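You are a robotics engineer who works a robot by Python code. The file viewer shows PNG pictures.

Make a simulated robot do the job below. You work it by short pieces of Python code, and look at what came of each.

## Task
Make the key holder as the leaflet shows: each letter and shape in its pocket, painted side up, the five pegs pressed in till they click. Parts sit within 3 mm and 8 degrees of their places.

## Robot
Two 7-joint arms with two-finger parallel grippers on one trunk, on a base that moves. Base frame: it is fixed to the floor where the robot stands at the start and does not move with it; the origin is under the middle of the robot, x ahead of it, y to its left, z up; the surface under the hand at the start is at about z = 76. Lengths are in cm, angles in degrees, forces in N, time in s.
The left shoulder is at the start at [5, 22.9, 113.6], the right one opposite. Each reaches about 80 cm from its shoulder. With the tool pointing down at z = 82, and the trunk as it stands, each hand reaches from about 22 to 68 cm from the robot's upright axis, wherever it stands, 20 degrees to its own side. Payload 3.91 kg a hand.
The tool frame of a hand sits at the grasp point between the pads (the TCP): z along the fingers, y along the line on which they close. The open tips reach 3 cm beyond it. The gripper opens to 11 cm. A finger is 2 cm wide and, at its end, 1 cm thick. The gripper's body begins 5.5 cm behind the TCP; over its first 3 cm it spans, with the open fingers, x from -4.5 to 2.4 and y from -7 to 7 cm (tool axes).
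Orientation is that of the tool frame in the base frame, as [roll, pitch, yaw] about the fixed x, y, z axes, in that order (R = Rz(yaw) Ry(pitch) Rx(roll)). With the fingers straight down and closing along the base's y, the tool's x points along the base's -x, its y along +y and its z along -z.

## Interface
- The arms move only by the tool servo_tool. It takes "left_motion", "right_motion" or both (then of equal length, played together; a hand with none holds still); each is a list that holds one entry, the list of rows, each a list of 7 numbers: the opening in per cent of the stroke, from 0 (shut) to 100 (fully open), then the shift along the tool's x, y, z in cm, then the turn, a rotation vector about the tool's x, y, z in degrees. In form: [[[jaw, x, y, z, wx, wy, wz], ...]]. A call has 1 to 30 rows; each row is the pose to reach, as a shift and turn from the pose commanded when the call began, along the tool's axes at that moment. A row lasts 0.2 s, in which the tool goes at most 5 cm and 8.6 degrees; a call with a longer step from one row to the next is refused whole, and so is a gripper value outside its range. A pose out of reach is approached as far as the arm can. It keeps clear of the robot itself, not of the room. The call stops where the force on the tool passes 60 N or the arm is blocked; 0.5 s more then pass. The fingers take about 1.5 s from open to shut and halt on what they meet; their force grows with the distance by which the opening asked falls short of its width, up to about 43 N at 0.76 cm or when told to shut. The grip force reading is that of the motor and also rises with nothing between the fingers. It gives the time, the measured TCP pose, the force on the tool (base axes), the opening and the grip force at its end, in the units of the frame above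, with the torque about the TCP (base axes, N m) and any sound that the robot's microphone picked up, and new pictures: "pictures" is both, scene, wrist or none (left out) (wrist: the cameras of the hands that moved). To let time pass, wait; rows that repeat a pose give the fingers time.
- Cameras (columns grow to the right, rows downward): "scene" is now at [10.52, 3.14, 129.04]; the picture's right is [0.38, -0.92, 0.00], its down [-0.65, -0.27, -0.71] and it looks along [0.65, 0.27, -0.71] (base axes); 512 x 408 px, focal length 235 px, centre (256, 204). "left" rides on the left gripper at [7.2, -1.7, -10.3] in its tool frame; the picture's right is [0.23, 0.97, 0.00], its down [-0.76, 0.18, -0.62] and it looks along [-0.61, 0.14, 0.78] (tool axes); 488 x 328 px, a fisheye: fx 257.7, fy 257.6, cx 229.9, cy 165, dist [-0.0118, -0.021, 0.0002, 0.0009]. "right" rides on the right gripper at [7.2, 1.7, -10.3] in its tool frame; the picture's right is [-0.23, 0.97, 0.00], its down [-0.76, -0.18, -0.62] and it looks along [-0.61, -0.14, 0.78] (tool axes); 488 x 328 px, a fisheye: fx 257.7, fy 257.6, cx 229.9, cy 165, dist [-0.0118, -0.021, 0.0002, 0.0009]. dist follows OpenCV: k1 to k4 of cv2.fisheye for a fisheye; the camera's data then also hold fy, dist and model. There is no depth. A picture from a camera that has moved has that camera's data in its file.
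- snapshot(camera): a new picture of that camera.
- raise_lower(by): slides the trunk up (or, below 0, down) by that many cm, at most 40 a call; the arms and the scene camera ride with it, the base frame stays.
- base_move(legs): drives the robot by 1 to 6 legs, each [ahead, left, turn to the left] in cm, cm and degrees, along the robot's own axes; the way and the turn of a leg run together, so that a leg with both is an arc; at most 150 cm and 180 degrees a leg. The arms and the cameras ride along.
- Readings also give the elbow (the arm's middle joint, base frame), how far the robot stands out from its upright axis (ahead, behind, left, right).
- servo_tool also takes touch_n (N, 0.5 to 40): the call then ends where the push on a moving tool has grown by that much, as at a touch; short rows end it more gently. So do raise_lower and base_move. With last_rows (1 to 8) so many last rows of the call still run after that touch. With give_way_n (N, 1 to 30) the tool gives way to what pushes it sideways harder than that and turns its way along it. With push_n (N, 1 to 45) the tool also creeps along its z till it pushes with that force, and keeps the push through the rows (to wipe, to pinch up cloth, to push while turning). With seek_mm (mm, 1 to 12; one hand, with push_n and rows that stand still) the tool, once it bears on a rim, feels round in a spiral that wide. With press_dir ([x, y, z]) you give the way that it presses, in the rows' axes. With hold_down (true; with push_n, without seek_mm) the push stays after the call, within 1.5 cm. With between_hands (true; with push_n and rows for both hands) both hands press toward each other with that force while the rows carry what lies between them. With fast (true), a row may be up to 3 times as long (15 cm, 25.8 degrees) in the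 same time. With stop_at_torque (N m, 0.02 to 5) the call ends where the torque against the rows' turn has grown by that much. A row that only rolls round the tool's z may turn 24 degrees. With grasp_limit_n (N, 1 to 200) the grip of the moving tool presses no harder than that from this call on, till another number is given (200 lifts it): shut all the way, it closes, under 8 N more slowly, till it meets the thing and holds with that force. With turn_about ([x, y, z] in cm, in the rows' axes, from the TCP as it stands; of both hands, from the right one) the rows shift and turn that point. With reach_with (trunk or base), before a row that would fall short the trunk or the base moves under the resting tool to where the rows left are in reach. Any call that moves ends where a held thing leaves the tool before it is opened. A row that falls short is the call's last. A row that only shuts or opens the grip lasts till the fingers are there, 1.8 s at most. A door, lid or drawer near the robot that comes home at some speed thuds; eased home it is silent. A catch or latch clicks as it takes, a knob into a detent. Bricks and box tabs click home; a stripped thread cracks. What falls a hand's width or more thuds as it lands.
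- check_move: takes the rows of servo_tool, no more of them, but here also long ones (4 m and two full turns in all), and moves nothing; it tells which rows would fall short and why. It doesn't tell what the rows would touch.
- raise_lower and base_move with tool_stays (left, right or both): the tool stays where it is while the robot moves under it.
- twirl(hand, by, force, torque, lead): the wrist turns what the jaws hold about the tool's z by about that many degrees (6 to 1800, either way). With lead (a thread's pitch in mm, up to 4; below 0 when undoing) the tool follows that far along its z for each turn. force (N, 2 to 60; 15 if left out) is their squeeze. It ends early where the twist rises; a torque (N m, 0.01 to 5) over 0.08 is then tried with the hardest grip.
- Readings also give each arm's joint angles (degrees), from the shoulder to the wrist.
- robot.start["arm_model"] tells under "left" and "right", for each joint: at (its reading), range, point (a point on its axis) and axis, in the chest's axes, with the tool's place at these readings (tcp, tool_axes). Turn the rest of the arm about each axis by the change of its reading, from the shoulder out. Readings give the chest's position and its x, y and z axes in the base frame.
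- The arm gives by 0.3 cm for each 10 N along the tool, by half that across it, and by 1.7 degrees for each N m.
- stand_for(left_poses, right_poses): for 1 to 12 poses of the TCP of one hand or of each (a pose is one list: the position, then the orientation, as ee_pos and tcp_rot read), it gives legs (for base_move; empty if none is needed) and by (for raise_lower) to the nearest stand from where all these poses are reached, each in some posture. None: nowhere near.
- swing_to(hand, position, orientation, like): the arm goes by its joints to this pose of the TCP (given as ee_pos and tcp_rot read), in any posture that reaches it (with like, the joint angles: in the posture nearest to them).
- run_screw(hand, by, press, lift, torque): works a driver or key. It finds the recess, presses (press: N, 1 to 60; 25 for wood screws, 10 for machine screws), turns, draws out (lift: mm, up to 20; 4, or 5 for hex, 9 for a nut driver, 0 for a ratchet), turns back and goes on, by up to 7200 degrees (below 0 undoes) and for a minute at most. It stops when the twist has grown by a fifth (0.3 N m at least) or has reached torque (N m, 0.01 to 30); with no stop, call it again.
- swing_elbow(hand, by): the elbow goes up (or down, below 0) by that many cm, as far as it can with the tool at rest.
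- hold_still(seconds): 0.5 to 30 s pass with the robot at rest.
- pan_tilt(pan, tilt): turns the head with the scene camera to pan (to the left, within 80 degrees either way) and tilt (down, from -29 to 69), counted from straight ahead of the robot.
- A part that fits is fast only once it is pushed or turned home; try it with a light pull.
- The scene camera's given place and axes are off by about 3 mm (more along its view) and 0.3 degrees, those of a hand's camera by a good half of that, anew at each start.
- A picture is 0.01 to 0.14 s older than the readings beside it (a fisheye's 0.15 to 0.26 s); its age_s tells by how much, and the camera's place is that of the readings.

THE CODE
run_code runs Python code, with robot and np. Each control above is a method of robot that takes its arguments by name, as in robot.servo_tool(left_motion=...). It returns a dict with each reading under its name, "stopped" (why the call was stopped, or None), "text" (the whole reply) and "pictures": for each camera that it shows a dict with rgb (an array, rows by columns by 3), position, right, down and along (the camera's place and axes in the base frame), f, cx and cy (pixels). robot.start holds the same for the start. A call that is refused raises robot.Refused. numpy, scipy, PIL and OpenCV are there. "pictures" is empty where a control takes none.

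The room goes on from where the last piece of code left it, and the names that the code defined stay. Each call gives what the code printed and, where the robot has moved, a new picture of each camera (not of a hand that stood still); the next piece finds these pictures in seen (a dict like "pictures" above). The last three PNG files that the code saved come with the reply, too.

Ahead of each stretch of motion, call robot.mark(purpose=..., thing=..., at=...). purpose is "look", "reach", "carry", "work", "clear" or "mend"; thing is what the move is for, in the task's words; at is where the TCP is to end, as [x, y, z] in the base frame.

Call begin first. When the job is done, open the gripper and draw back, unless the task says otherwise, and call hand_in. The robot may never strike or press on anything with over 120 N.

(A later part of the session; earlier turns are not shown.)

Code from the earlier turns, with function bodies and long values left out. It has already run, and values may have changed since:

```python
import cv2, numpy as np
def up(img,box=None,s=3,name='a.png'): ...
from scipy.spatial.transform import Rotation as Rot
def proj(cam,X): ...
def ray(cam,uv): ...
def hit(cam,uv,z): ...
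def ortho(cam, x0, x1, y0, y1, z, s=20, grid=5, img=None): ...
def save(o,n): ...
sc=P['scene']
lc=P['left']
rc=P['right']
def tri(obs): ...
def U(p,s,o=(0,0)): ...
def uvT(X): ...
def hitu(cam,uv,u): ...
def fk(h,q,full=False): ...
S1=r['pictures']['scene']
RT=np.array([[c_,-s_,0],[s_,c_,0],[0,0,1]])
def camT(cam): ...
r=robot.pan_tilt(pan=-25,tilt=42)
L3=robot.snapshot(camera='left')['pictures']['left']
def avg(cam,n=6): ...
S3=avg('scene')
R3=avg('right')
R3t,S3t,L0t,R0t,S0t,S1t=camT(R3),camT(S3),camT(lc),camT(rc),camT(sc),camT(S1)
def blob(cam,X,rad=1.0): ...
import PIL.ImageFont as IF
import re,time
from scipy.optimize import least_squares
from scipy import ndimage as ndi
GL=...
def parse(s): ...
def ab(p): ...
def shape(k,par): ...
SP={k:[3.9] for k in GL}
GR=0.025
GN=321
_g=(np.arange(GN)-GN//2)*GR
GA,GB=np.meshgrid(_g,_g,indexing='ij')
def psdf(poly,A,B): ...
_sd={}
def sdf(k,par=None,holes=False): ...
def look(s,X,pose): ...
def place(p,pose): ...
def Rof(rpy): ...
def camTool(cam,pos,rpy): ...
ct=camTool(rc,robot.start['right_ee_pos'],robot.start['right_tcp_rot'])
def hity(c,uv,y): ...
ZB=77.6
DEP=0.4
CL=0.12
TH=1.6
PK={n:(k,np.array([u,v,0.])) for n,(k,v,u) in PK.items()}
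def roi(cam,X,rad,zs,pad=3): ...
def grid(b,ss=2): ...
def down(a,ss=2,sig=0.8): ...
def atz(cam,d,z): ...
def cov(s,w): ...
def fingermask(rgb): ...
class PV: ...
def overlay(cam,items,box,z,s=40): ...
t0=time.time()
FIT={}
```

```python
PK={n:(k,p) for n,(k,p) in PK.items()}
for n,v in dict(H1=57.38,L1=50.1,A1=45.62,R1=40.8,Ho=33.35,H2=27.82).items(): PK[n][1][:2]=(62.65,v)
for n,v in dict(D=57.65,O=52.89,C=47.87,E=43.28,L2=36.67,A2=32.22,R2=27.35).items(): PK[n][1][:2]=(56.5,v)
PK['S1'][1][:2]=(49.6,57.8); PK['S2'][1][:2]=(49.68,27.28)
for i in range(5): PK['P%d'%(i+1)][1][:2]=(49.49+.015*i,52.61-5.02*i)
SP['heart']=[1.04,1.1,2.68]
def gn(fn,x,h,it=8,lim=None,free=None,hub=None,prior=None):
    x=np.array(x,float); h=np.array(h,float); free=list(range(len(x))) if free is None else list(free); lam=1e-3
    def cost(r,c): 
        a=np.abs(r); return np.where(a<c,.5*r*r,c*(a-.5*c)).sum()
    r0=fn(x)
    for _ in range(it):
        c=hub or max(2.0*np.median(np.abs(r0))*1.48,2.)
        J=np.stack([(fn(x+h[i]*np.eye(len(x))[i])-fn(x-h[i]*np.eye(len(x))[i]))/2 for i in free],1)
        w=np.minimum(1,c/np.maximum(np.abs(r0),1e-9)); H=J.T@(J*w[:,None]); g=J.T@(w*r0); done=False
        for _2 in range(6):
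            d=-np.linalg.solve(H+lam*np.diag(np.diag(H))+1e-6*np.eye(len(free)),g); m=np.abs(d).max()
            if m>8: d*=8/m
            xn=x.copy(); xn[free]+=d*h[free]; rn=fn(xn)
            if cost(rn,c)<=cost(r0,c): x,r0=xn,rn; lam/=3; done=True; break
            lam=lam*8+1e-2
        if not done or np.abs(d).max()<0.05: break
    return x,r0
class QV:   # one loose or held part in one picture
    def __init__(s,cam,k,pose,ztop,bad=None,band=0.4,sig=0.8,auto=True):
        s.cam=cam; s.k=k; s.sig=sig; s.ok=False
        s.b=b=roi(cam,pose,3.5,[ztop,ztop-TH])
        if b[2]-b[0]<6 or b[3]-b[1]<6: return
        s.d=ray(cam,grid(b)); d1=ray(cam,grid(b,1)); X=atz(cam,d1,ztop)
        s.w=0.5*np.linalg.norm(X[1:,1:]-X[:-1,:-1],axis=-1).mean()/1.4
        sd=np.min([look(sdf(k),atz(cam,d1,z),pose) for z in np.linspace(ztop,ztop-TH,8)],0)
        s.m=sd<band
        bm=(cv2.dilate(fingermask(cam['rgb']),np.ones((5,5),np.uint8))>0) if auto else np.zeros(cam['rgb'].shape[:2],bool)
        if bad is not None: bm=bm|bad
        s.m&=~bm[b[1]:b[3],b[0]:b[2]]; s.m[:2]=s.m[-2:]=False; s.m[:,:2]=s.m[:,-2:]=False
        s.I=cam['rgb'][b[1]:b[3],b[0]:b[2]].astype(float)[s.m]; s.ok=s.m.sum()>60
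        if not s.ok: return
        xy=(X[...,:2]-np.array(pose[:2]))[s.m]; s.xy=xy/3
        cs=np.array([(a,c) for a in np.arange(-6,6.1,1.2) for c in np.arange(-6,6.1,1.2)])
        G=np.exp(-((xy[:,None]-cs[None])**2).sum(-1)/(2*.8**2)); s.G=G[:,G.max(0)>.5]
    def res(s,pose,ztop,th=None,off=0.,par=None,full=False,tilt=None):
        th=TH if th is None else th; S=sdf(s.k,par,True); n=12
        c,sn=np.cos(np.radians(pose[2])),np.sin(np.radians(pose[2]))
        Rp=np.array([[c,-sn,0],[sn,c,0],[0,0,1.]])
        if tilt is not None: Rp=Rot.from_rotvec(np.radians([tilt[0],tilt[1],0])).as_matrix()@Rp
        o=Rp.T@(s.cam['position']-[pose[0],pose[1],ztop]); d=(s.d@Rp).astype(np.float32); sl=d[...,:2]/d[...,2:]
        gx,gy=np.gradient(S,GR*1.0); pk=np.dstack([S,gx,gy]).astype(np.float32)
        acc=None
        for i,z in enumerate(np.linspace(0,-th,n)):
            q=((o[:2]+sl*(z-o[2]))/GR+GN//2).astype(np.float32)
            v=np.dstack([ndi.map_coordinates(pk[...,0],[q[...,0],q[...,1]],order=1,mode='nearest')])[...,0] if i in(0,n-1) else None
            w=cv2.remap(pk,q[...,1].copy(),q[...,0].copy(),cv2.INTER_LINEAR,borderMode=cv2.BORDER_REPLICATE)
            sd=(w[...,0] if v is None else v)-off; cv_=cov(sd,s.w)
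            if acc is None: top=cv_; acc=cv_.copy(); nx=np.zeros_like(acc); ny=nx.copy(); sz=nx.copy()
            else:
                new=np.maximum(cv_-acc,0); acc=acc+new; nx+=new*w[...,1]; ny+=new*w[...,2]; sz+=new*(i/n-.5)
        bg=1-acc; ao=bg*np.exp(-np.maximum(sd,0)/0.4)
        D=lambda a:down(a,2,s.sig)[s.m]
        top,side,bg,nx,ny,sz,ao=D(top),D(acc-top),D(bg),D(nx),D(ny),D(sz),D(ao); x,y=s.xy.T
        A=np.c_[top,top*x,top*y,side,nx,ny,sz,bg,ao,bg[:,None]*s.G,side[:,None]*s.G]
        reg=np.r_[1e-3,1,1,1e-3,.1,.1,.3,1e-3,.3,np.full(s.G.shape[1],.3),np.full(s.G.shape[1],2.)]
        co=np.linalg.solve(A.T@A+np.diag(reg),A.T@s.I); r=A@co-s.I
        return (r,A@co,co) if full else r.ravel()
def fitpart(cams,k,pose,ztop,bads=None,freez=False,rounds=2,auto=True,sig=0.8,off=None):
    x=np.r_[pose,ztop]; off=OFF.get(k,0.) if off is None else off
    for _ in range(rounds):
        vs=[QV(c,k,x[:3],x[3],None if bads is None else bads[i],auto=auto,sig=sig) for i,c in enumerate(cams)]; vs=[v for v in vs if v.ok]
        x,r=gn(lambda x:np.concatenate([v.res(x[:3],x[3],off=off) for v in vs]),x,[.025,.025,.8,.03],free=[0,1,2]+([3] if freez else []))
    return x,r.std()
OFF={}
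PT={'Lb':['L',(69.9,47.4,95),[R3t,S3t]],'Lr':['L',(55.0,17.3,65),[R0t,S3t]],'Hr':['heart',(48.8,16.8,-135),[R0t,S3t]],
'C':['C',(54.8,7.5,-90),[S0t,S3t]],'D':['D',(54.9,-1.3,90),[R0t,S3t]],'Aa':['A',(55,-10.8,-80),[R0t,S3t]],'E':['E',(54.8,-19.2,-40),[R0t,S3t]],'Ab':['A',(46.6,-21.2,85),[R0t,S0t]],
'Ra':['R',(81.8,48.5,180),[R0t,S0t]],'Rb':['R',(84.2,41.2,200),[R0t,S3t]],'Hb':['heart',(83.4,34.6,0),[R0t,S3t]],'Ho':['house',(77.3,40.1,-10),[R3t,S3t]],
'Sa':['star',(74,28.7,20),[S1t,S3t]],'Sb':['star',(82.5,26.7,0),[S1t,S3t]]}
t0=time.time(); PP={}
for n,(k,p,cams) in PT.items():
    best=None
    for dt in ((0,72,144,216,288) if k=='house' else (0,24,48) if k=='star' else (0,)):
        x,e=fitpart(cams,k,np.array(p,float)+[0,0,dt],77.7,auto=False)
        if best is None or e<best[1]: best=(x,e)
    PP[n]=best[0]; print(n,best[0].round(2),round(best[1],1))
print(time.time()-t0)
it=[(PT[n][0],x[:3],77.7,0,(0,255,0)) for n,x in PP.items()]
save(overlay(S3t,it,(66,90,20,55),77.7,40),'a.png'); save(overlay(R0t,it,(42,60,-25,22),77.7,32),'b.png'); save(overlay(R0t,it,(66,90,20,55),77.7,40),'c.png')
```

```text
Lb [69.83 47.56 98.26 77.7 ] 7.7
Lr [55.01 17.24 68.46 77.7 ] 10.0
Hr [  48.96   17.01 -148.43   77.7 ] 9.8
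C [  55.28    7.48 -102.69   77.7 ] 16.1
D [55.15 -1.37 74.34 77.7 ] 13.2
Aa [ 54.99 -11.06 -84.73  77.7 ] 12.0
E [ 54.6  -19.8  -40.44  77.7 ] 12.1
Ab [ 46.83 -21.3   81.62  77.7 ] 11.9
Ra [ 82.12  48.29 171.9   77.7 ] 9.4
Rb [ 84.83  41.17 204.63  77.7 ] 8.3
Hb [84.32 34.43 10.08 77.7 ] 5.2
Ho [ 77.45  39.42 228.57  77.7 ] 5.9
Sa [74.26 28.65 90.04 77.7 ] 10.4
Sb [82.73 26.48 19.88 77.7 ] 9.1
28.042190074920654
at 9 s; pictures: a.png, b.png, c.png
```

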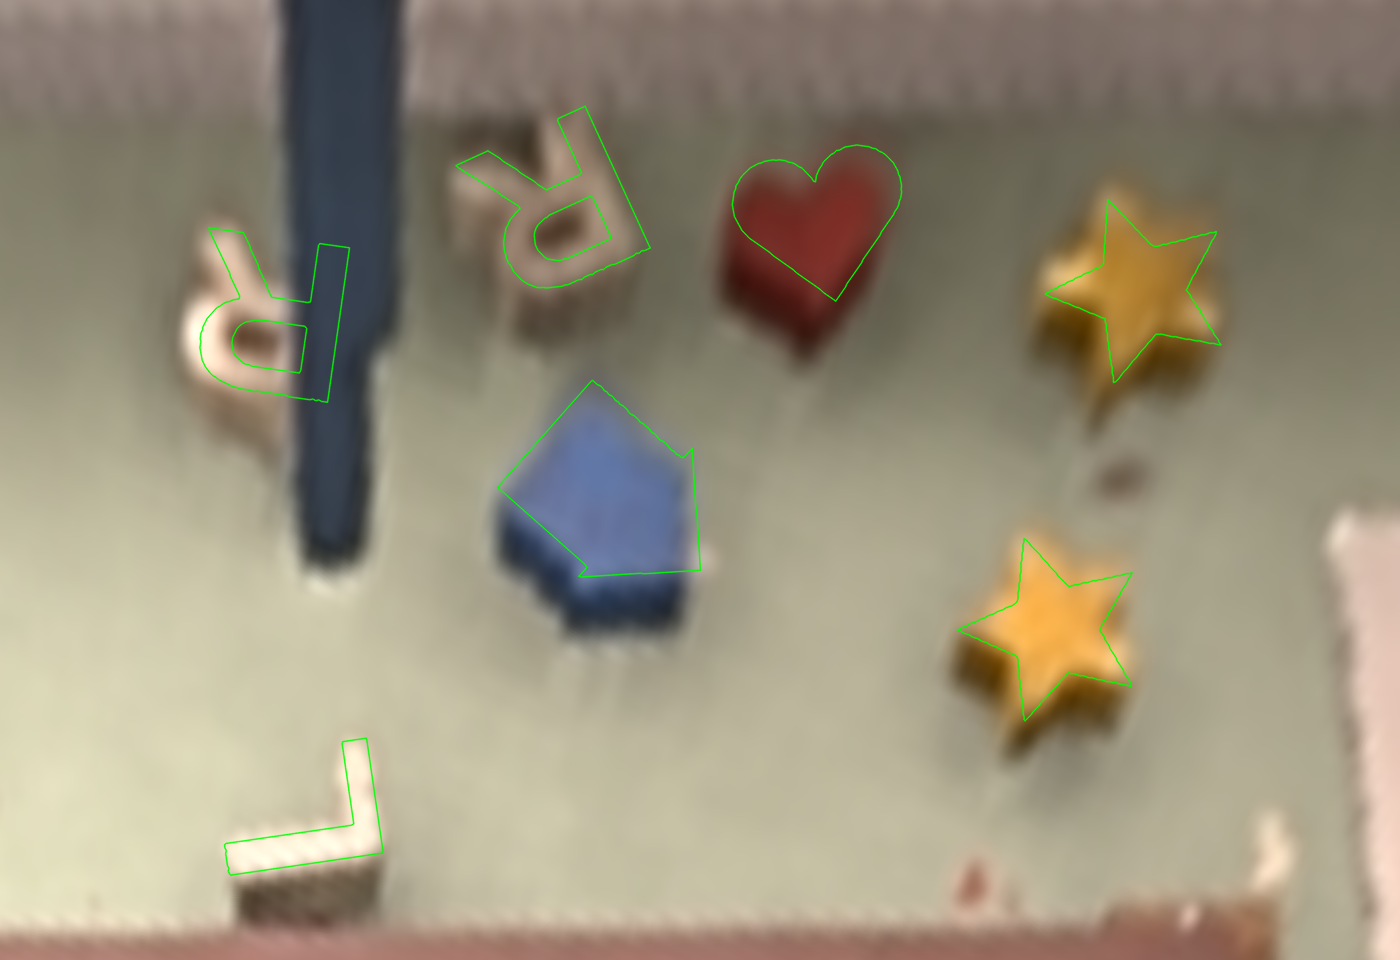

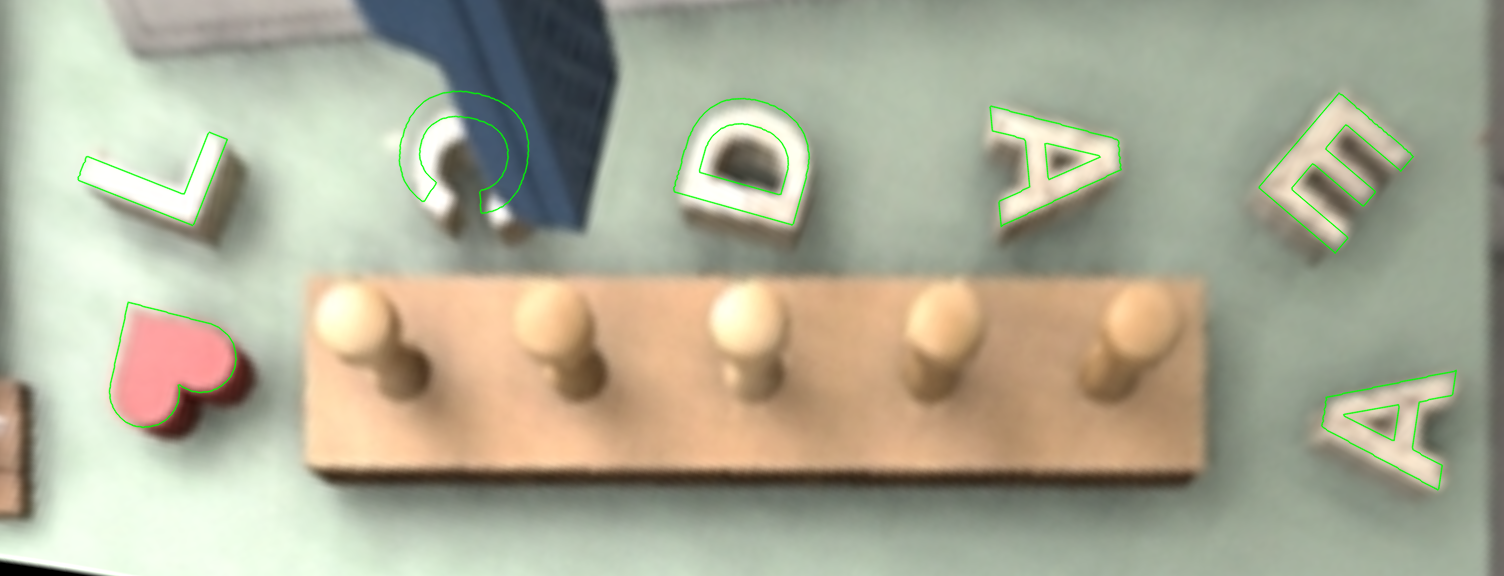

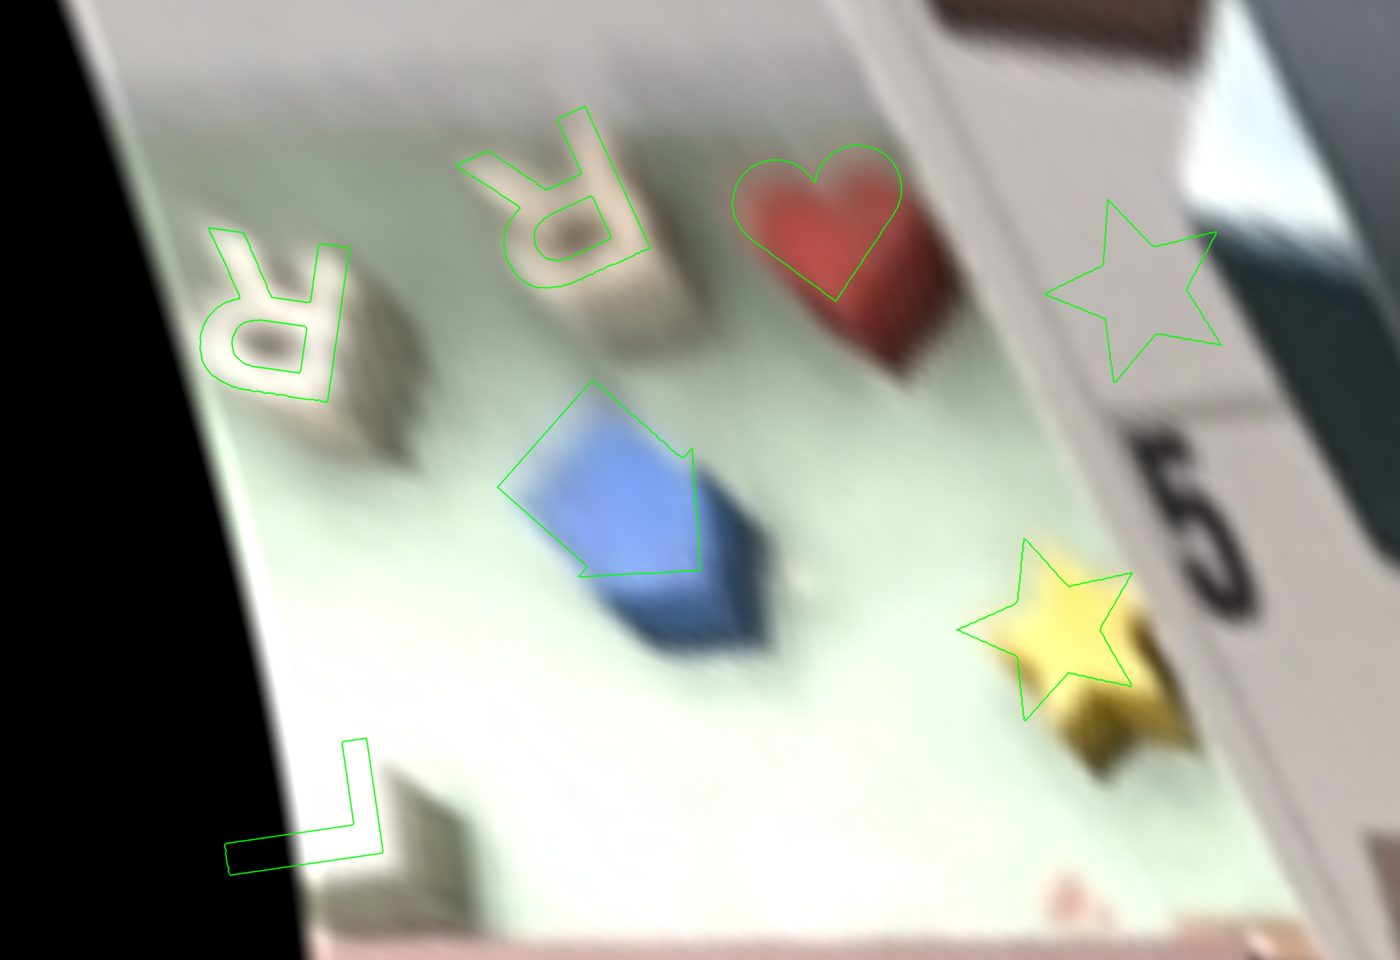

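```python
R0m=np.diag([-1.,1,-1])
def Rz(a): return Rot.from_euler('z',a,degrees=True).as_matrix()
def Rtool(psi,lean=0.): return Rz(psi)@R0m@Rot.from_euler('y',-lean,degrees=True).as_matrix()
ST={'r':r}
def cur(h='right'):
    r=ST['r']; return RT.T@np.array(r[h+'_ee_pos'],float),RT.T@Rof(r[h+'_tcp_rot'])
def psilean(R):
    psi=np.degrees(np.arctan2(-R[0,1],R[1,1])); M=R0m@Rz(-psi)@R
    return psi,-np.degrees(np.arctan2(M[0,2],M[2,2])),np.degrees(np.arcsin(M[2,1]))
CM={'psi':0.,'lean':0.,'jaw':11.0}
def W(p,psi=None,lean=None,jaw=None): return dict(p=np.array(p,float),psi=psi,lean=lean,jaw=jaw)
def path(wps,step=4.0,astep=8.0,h='right',blend=0.35,minrows=2,ease=True,start=None):
    # rows through waypoints (table frame), corners rounded, speed eased at both ends
    p0,R0=cur(h); ps,le,_=psilean(R0); ps+=360*np.round((CM['psi']-ps)/360)
    K=[np.r_[p0,ps,le,CM['jaw']]] if start is None else [np.array(start,float)]
    for w in wps:
        k=K[-1].copy(); k[:3]=w['p']
        for i,n in((3,'psi'),(4,'lean'),(5,'jaw')):
            if w[n] is not None: k[i]=w[n]
        K.append(k)
    K=np.array(K)
    def dist(d): return np.maximum(np.maximum(np.linalg.norm(d[...,:3],axis=-1)/step,np.hypot(d[...,3],d[...,4])/astep),np.abs(d[...,5])/1.4)+1e-6
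    L=dist(np.diff(K,axis=0)); pts=[K[0]]
    for i in range(1,len(K)-1):
        a=K[i]+(K[i-1]-K[i])*min(blend,1.2/L[i-1]); b=K[i]+(K[i+1]-K[i])*min(blend,1.2/L[i])
        for t in np.linspace(0,1,9): pts.append((1-t)**2*a+2*t*(1-t)*K[i]+t*t*b)
    pts.append(K[-1]); pts=np.array(pts); s=np.r_[0,np.cumsum(dist(np.diff(pts,axis=0)))]
    n=max(minrows,int(np.ceil(s[-1]+(1.2 if ease else 0))))
    w=np.ones(n)
    if ease and n>=3: w[0]=.5; w[-1]=.3
    t=np.cumsum(w)/w.sum()*s[-1]
    return np.stack([np.interp(t,s,pts[:,i]) for i in range(6)],1)
def torows(Q,h='right',hold=0):
    p0,R0=cur(h); rows=[]
    for q in Q:
        R=Rtool(q[3],q[4])
        rows.append([float(np.clip(q[5]/11*100,0,100))]+(R0.T@(q[:3]-p0)).tolist()+Rot.from_matrix(R0.T@R).as_rotvec(degrees=True).tolist())
    return rows+[rows[-1]]*hold
def rep(r,h='right'):
    p,R=cur(h); print('tcp',p.round(2),'psi,lean,roll',np.round(psilean(R),1),'jaw',r[h+'_grip_width'],'grip',r[h+'_grasp_force'],'F',(RT.T@np.array(r[h+'_ft_force'])).round(1),'q',r[h+'_joint angles'],'elbow',(RT.T@np.array(r[h+'_elbow'])).round(1),'chest z',r['chest position'][2],'stopped',r['stopped'],'t',r['clock'])
    for l in r['text'].split('\n'):
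        if not re.match(r'(clock|left_|right_|trunk travel|robot x|stands out|chest |head pan)',l): print('  >',l)
def run(Q,hold=0,h='right',**kw):
    for i in range(0,len(Q),30):
        q=Q[i:i+30]; last=i+30>=len(Q)
        r=robot.servo_tool(**{h+'_motion':[torows(q,h,min(hold,30-len(q)) if last else 0)]},pictures='none',**kw); ST['r']=r
        CM.update(psi=q[-1][3],lean=q[-1][4],jaw=q[-1][5])
        if r['stopped']: break
    rep(r,h); return r
def check(Q,h='right'):
    idx=np.unique(np.round(np.linspace(0,len(Q)-1,min(len(Q),30))).astype(int))
    r=robot.check_move(**{h+'_motion':[torows(Q[idx],h)]}); print('check:',r['text'][:700]); return r
def mark(purpose,thing,p): robot.mark(purpose=purpose,thing=thing,at=(RT@np.asarray(p,float)).round(1).tolist())
def shot(n=4,cam='right'):
    c=camT(avg(cam,n))
    if cam!='scene': c['tcp'],c['R']=cur(cam); c['jaw']=ST['r'][cam+'_grip_width']
    return c
def gpt(pose,g): return place(np.array([g],float),pose)[0]
g=gpt(PP['Lb'],(0,0.75)); print(g)
Q=path([W([g[0],g[1],84.6],PP['Lb'][2]-90,0,5.6)]); print(Q.round(1)); check(Q)
```

```text
[69.08755695 47.44814384]
[[5.490e+01 5.220e+01 1.019e+02 7.000e-01 1.000e-01 1.060e+01]
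 [5.710e+01 5.140e+01 9.910e+01 1.900e+00 1.000e-01 9.800e+00]
 [5.940e+01 5.070e+01 9.640e+01 3.100e+00 1.000e-01 9.000e+00]
 [6.160e+01 4.990e+01 9.370e+01 4.300e+00 0.000e+00 8.200e+00]
 [6.390e+01 4.920e+01 9.090e+01 5.500e+00 0.000e+00 7.400e+00]
 [6.620e+01 4.840e+01 8.820e+01 6.700e+00 0.000e+00 6.600e+00]
 [6.840e+01 4.770e+01 8.540e+01 7.900e+00 0.000e+00 5.800e+00]
 [6.910e+01 4.740e+01 8.460e+01 8.300e+00 0.000e+00 5.600e+00]]
check: every row is in reach
at 9 s; pictures: scene
```

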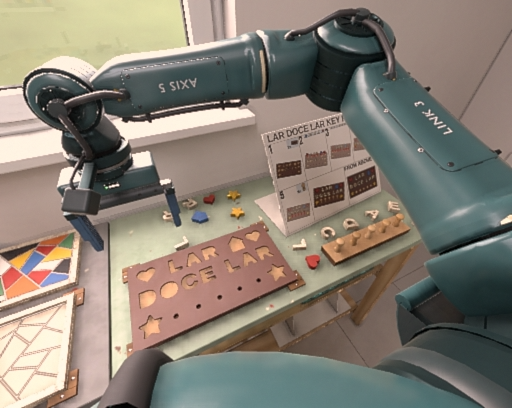

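```python
np.set_printoptions(suppress=True,linewidth=160)
mark('reach','letter L',[g[0],g[1],84.6])
run(Q)
VIEWS=[]
c=shot(); VIEWS.append(c); up(c['rgb'],None,3,'a.png')
x,e=fitpart([c],'L',PP['Lb'][:3],77.7); print(x,e)
save(overlay(c,[('L',x[:3],x[3],0,(0,255,0)),('L',x[:3],x[3]-TH,0,(255,0,0))]+[(k,p,ZB,CL,(0,255,0)) for k,p in PK.values()],(58,82,32,62),77.7,45),'b.png')
```

```text
tcp [69.01 47.37 84.5 ] psi,lean,roll [ 8.3 -0.1 -0.2] jaw 5.59 grip 0.0 F [ 0.6  0.1 -0.7] q [86.4, 2.7, -106.3, 51.2, -82.0, 74.9, -140.3] elbow [ 48.4  27.1 111.3] chest z 113.66 stopped None t 11.1
  > right joints allow a turn about the tool's z of: [320.0, -30.0]
[69.86873231 47.60249132 97.50486941 77.7       ] 10.886479014431918
at 11 s; pictures: scene, right, a.png, b.png
```

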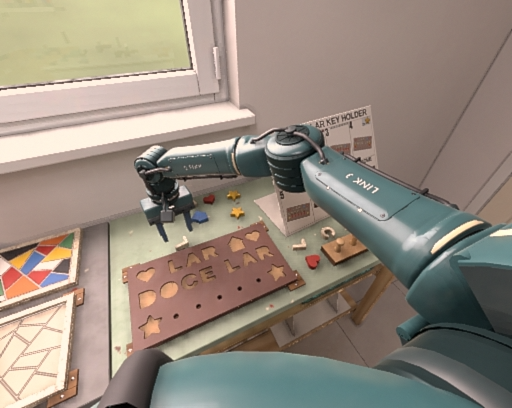

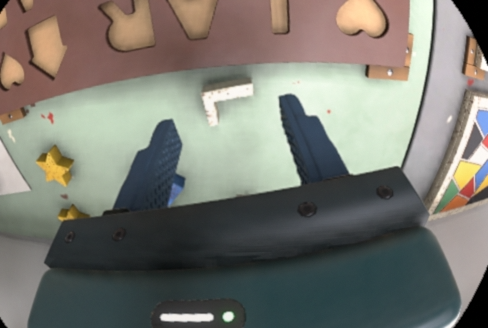

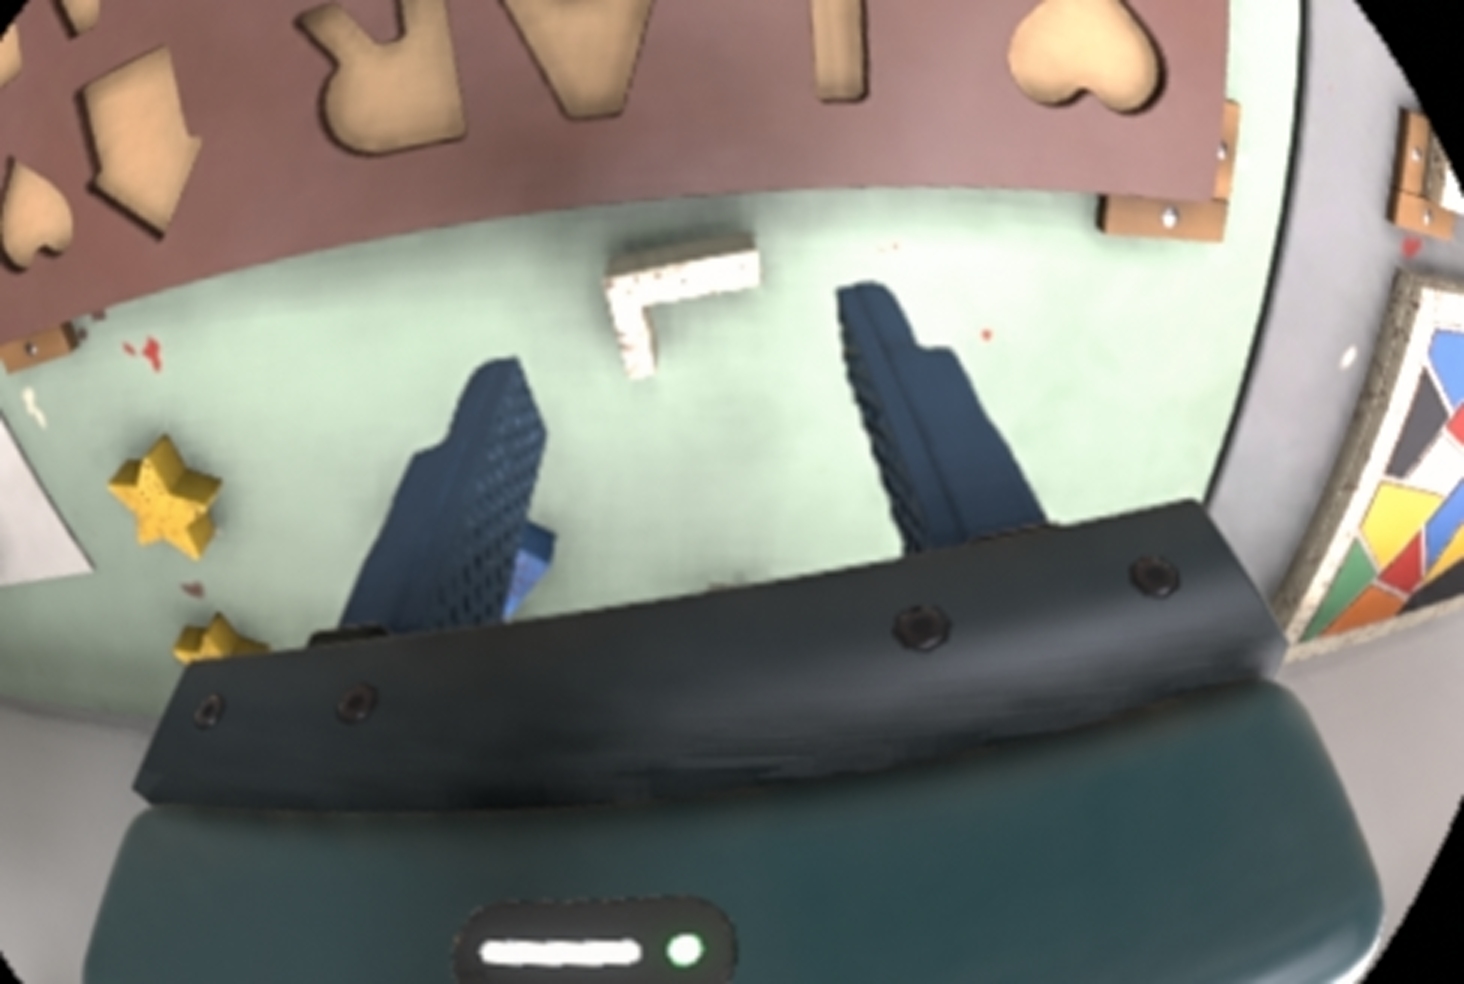

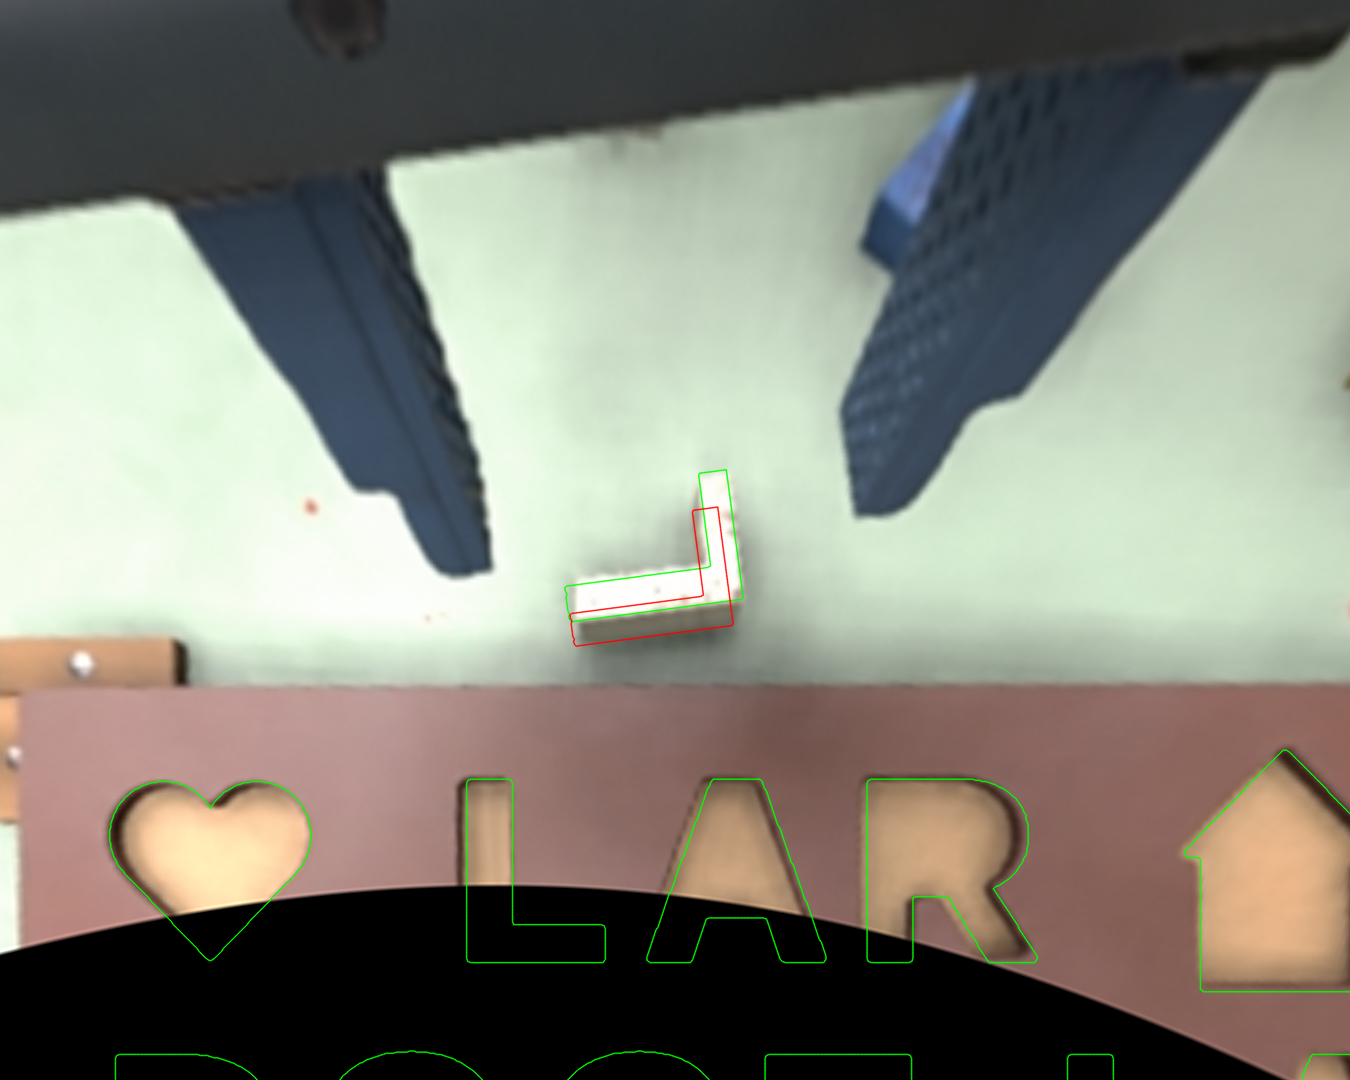

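```python
c=VIEWS[0]
up(c['rgb'],(190,65,270,135),14,'a.png'); up(c['rgb'],(0,0,250,100),6,'b.png')
for sig in (0.6,0.8,1.0):
    vs=[QV(cc,'L',x[:3],77.7,sig=sig,band=.5) for cc in (c,R3t)]
    y,r=gn(lambda y:np.concatenate([v.res(y[:3],y[3],th=y[4],off=y[5],par=[y[6]]) for v in vs]),np.r_[x[:3],77.7,1.6,0.08,3.7],[.025,.025,.8,.05,.05,.02,.03],it=12)
    print(sig,y.round(2),r.std().round(2))
for sig in (0.6,0.9):
  for n in ('R1','A1','L1','H1','Ho'):
    k,p=PK[n]; vs=[PV(cc,k,p,sig=sig) for cc in (c,R3t)]; vs=[v for v in vs if v.ok]
    npar=len(SP[k]); y0=np.r_[p[:2],ZB,0.4,0.2 if k in GL else 0.12,[3.7] if k in GL else SP[k]]
    free=[0,1,2,3]+([4] if k in GL else [])+list(range(5,5+npar))
    y,r=gn(lambda y:np.concatenate([v.res([y[0],y[1],0],z=y[2],dep=y[3],cl=y[4],par=list(y[5:])) for v in vs]),y0,[.025,.025,.05,.04,.02]+[.03]*npar,free=free,it=10)
    print(sig,n,y.round(2),r.std().round(2))
```

```text
0.6 [69.91 47.48 97.02 77.52  1.58  0.08  3.59] 7.44
0.8 [69.92 47.48 97.06 77.49  1.55  0.08  3.59] 7.26
1.0 [69.94 47.47 97.09 77.43  1.48  0.08  3.59] 7.45
0.6 R1 [62.72 40.95 77.64  0.55  0.23  3.59] 9.25
0.6 A1 [62.59 45.83 77.95  0.6   0.31  3.5 ] 6.28
0.6 L1 [62.63 50.22 77.74  0.66  0.29  3.56] 7.74
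0.6 H1 [62.68 57.36 77.68  0.53  0.12  1.01  1.12  2.54] 9.01
0.6 Ho [62.77 33.27 77.48  0.47  0.12  1.81  2.28  2.82  5.11] 6.1
0.9 R1 [62.72 40.95 77.62  0.49  0.22  3.59] 9.16
0.9 A1 [62.68 45.81 77.65  0.19  0.31  3.38] 6.23
0.9 L1 [62.63 50.21 77.61  0.4   0.31  3.56] 7.82
0.9 H1 [62.68 57.36 77.66  0.46  0.12  1.01  1.11  2.53] 8.92
0.9 Ho [62.77 33.29 77.5   0.43  0.12  1.79  2.27  2.8   5.07] 6.1
at 11 s; pictures: a.png, b.png
```

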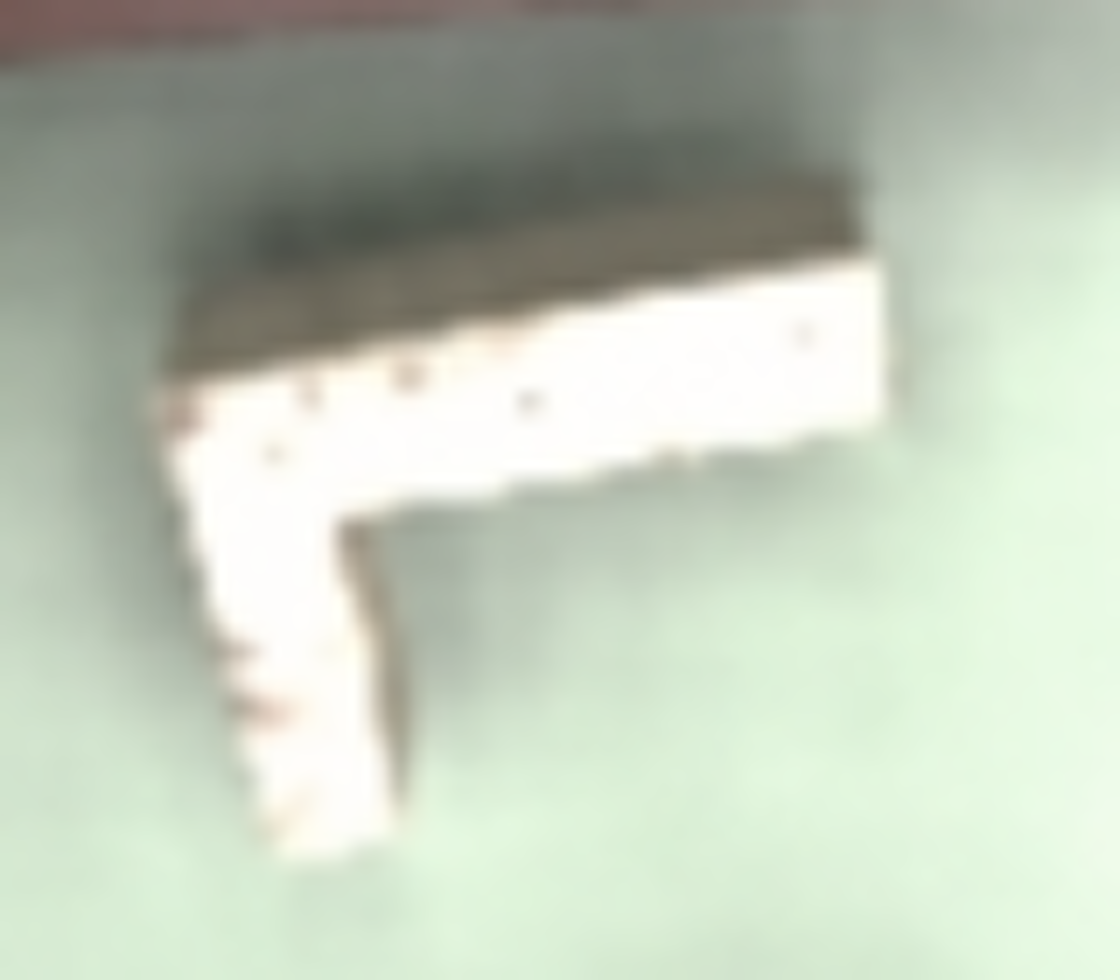

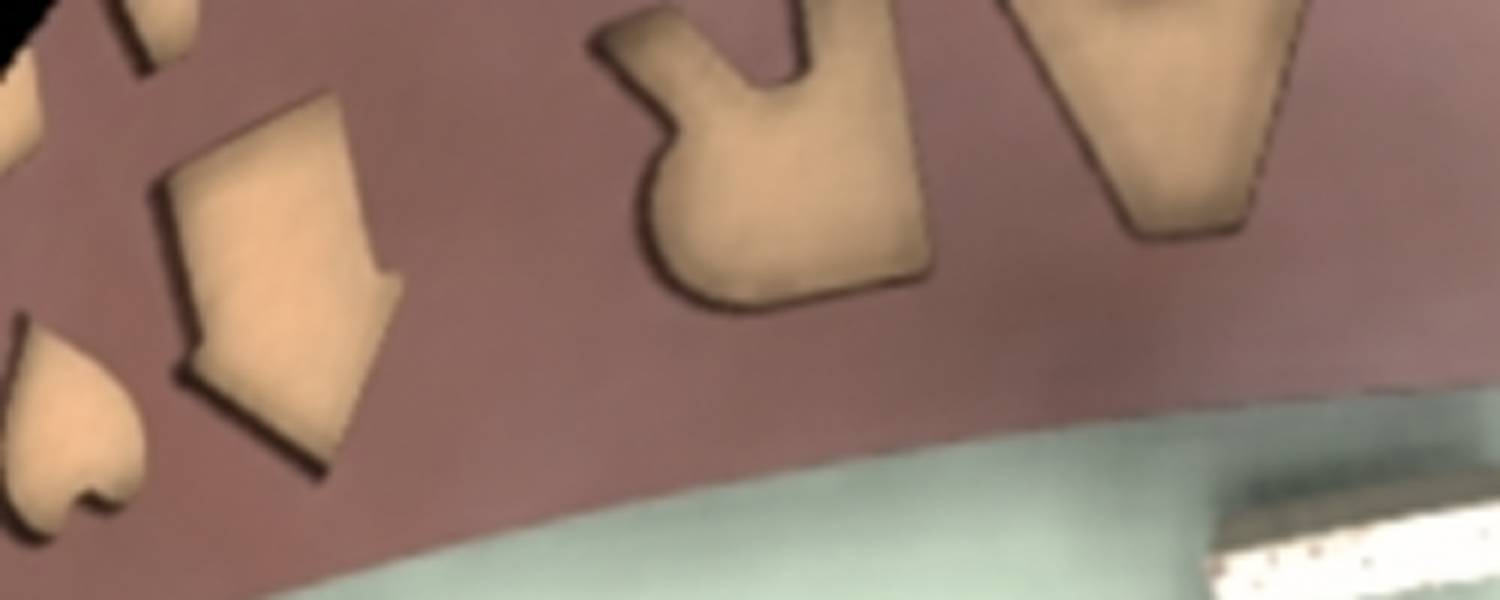

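```python
for k in GL: SP[k]=[3.6]; OFF[k]=0.075
SP['heart']=[1.01,1.12,2.56]; SP['house']=[1.8,2.27,2.82,5.12]
CLK={k:0.24 for k in GL}; CLK.update(heart=.12,house=.12,star=.12,hole=.11)
for k in('heart','house','star'): OFF[k]=-0.03
TH=1.55; ZP=77.55; DEP=0.45; ZB=77.6
x,e=fitpart([c],'L',x[:3],ZP); print(x,e)
g=gpt(x,(0,0.7)); ZG=79.7
mark('reach','letter L',[g[0],g[1],ZG])
Q=path([W([g[0],g[1],81.5],x[2]-90,0,5.0),W([g[0],g[1],ZG])],step=1.8)
r=run(Q,touch_n=6)
def grip(force=25):
    r=robot.servo_tool(right_motion=[[[0,0,0,0,0,0,0]]*2],grasp_limit_n=force,pictures='none'); ST['r']=r; CM['jaw']=0.; rep(r); return r
if not r['stopped']:
    grip()
    c=shot(); VIEWS.append(c); up(c['rgb'],(130,40,350,200),6,'a.png')
    x2,e=fitpart([c],'L',x[:3],ZP); print(x2,e)
    save(overlay(c,[('L',x2[:3],x2[3],.075,(0,255,0)),('L',x2[:3],x2[3]-TH,.075,(255,0,0))],(64,76,40,55),ZP,70),'b.png')
```

```text
[69.89354946 47.48887942 97.09647875 77.55      ] 7.8466498332554515
tcp [69.22 47.44 79.83] psi,lean,roll [6.9 0.1 0. ] jaw 5.1 grip 0.0 F [ 0.7 -0.1 -0.5] q [81.1, 0.0, -107.8, 45.3, -84.0, 71.0, -141.1] elbow [ 47.9  28.4 108.5] chest z 113.66 stopped None t 13.5
  > right joints allow a turn about the tool's z of: [320.0, -30.0]
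tcp [69.08 47.48 79.61] psi,lean,roll [6.9 0.1 0.1] jaw 3.66 grip 25.0 F [ 0.7  0.4 -0.1] q [81.1, -0.1, -107.8, 45.3, -84.0, 71.0, -141.0] elbow [ 47.9  28.4 108.5] chest z 113.66 stopped None t 14.6
  > right joints allow a turn about the tool's z of: [320.0, -30.0]
[70.12564021 47.34883028 93.50933279 77.55      ] 16.80678873323876
at 15 s; pictures: scene, right, a.png, b.png
```

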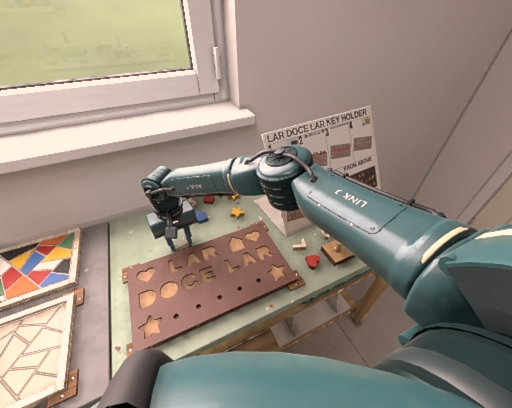

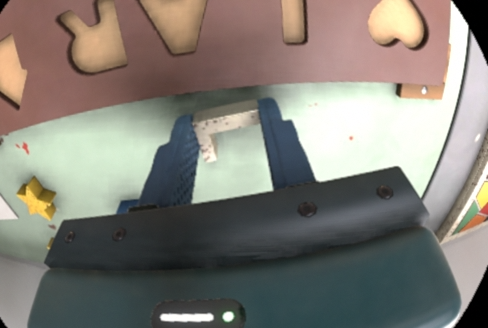

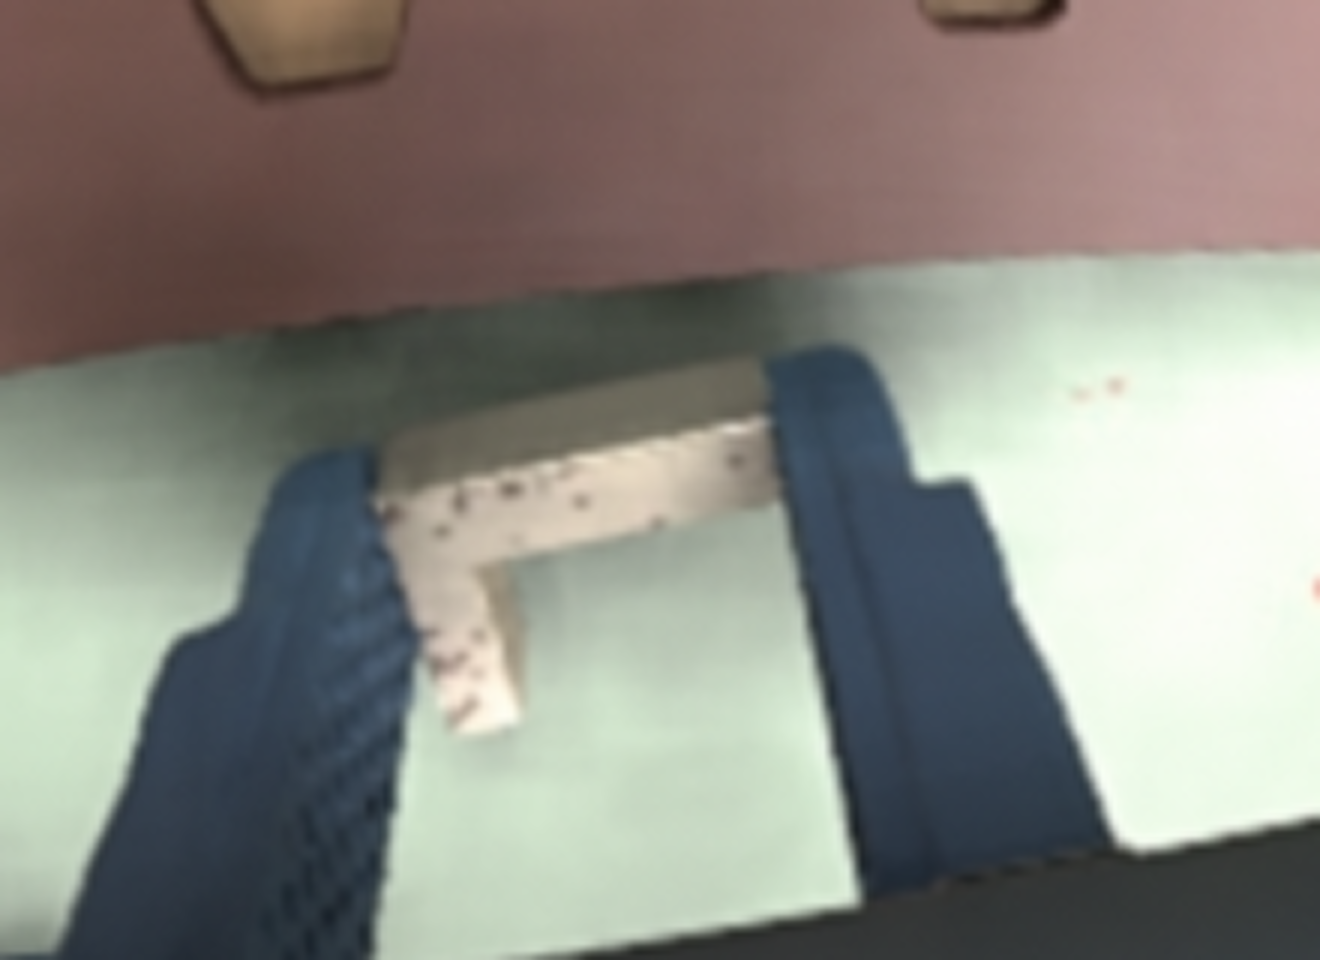

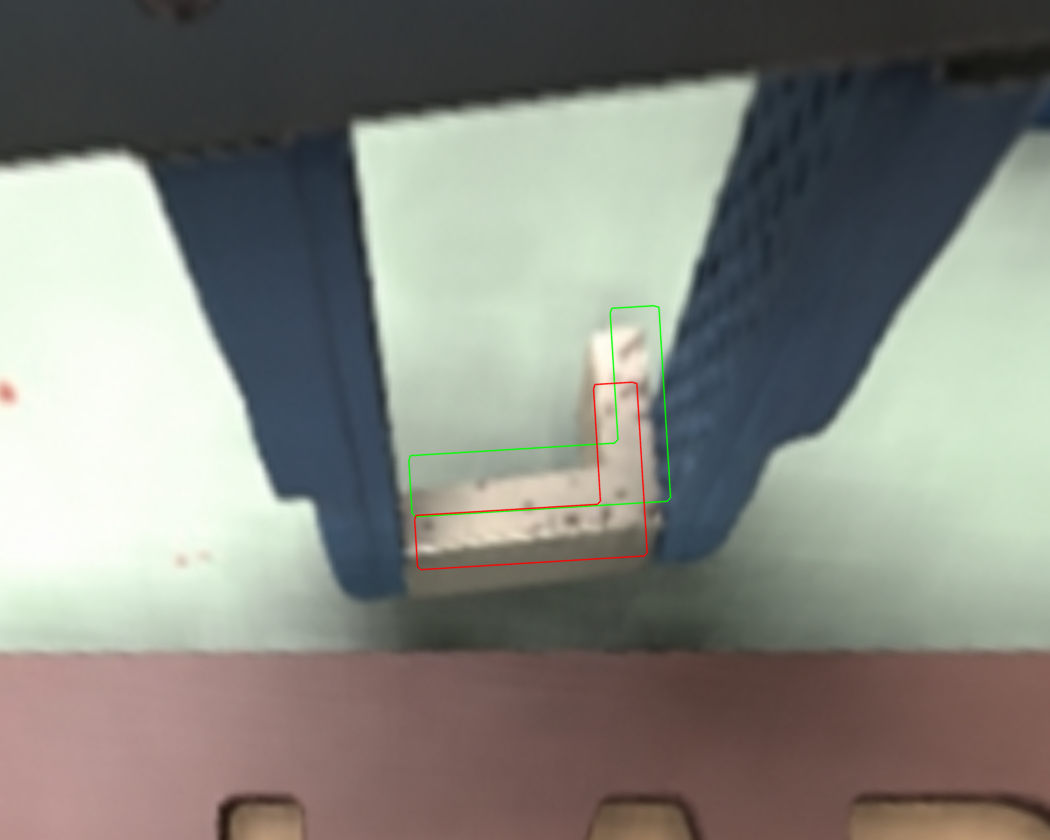

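```python
for c in VIEWS:
    print((c['R'].T@(c['position']-c['tcp'])).round(3),(c['R'].T@c['along']).round(4),(c['R'].T@c['right']).round(4))
print(ST['r']['text'])
s=robot.snapshot(camera='right'); print(s['text']); print(s.keys())
```

```text
[  7.019   1.797 -10.362] [-0.6069 -0.1401  0.7824] [-0.2248  0.9745  0.    ]
[  7.068   1.778 -10.305] [-0.6092 -0.1422  0.7801] [-0.2276  0.9737 -0.0004]
clock: 14.6
left_ee_pos: [24.33, 97.36, 106.09]
left_tcp_rot: [180.0, 0.0, -167.4]
left_ft_force: [-0.2, -0.8, 0.4]
left_mean force: [-0.07, -0.13, -0.05]
left_torque: [0.0, 0.0, -0.02]
left_grip_width: 11.01
left_grasp_force: 0.1
left_joint angles: [40.9, 83.8, -14.9, 118.8, 99.0, -115.2, 33.8]
left_elbow: [-1.38, 105.19, 112.1]
right_ee_pos: [57.17, 61.31, 79.61]
right_tcp_rot: [-179.9, 0.1, -160.6]
right_ft_force: [0.6, 0.5, -0.1]
right_mean force: [0.19, 0.04, -0.15]
right_torque: [-0.03, -0.03, 0.02]
right_grip_width: 3.66
right_grasp_force: 25.0
right_joint angles: [81.1, -0.1, -107.8, 45.3, -84.0, 71.0, -141.0]
right_elbow: [40.64, 38.05, 108.49]
right joints allow a turn about the tool's z of: [320.0, -30.0]
trunk travel left (down, up): [-35.6, 14.7]
robot x, y, heading: [1.54, 51.07, 12.4]
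stands out: [61.7, 29.5, 60.1, 29.5]
chest position: [1.24, 50.93, 113.66]
chest axes: [[0.976, 0.2176, 0.0], [-0.2176, 0.976, 0.0], [0.0, 0.0, 1.0]]
head pan, tilt: [-25.1, 42.1]
taken
dict_keys(['stopped', 'text', 'taken', 'pictures'])
at 15 s; pictures: none, as the robot has not moved
```

```python
l=robot.snapshot(camera='left')['pictures']['left']
for k in('position','along','right'): print(L3[k],l[k])
s=robot.snapshot(camera='scene')['pictures']['scene']
for k in('position','along','right'): print(S3[k],s[k])
CT=np.array([7.2,1.7,-10.3])
Mc=np.array([[-0.227,0.974,-0.0],[-0.762,-0.178,-0.623],[-0.607,-0.141,0.782]]); u_,s_2,vt=np.linalg.svd(Mc); Mc=u_@vt
def toolfromcam(c):
    R=np.array([c['right'],c['down'],c['along']]).T@Mc
    return c['position']-R@CT,R
for c in [R0t,R3t]+VIEWS:
    p,R=toolfromcam(c); print(p.round(2),np.round(psilean(R),2), c.get('tcp'))
print(RT.T@np.array([41.54,3.08,103.23]),g)
```

```text
[ 17.57  94.05 116.43] [ 17.57  94.05 116.43]
[ 0.5616  0.2698 -0.7822] [ 0.5616  0.2698 -0.7823]
[-0.4329  0.9014  0.    ] [-0.433   0.9014  0.    ]
[ 12.47  49.72 129.42] [ 12.47  49.73 129.42]
[ 0.7244 -0.1607 -0.6704] [ 0.7244 -0.1608 -0.6704]
[-0.2165 -0.9763  0.    ] [-0.2166 -0.9763  0.    ]
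[ 41.2   -5.87 103.11] [-12.47  -0.01  -0.03] None
[ 53.94  52.64 103.22] [0.05 0.02 0.05] None
[69.17 47.5  84.56] [ 8.43 -0.11 -0.19] [69.00780351 47.36675897 84.5       ]
[69.24 47.57 79.64] [6.86 0.28 0.14] [69.08475546 47.48285547 79.61      ]
[ 41.22197015  -5.98390986 103.23      ] [69.19891178 47.40240108]
at 15 s; pictures: none, as the robot has not moved
```

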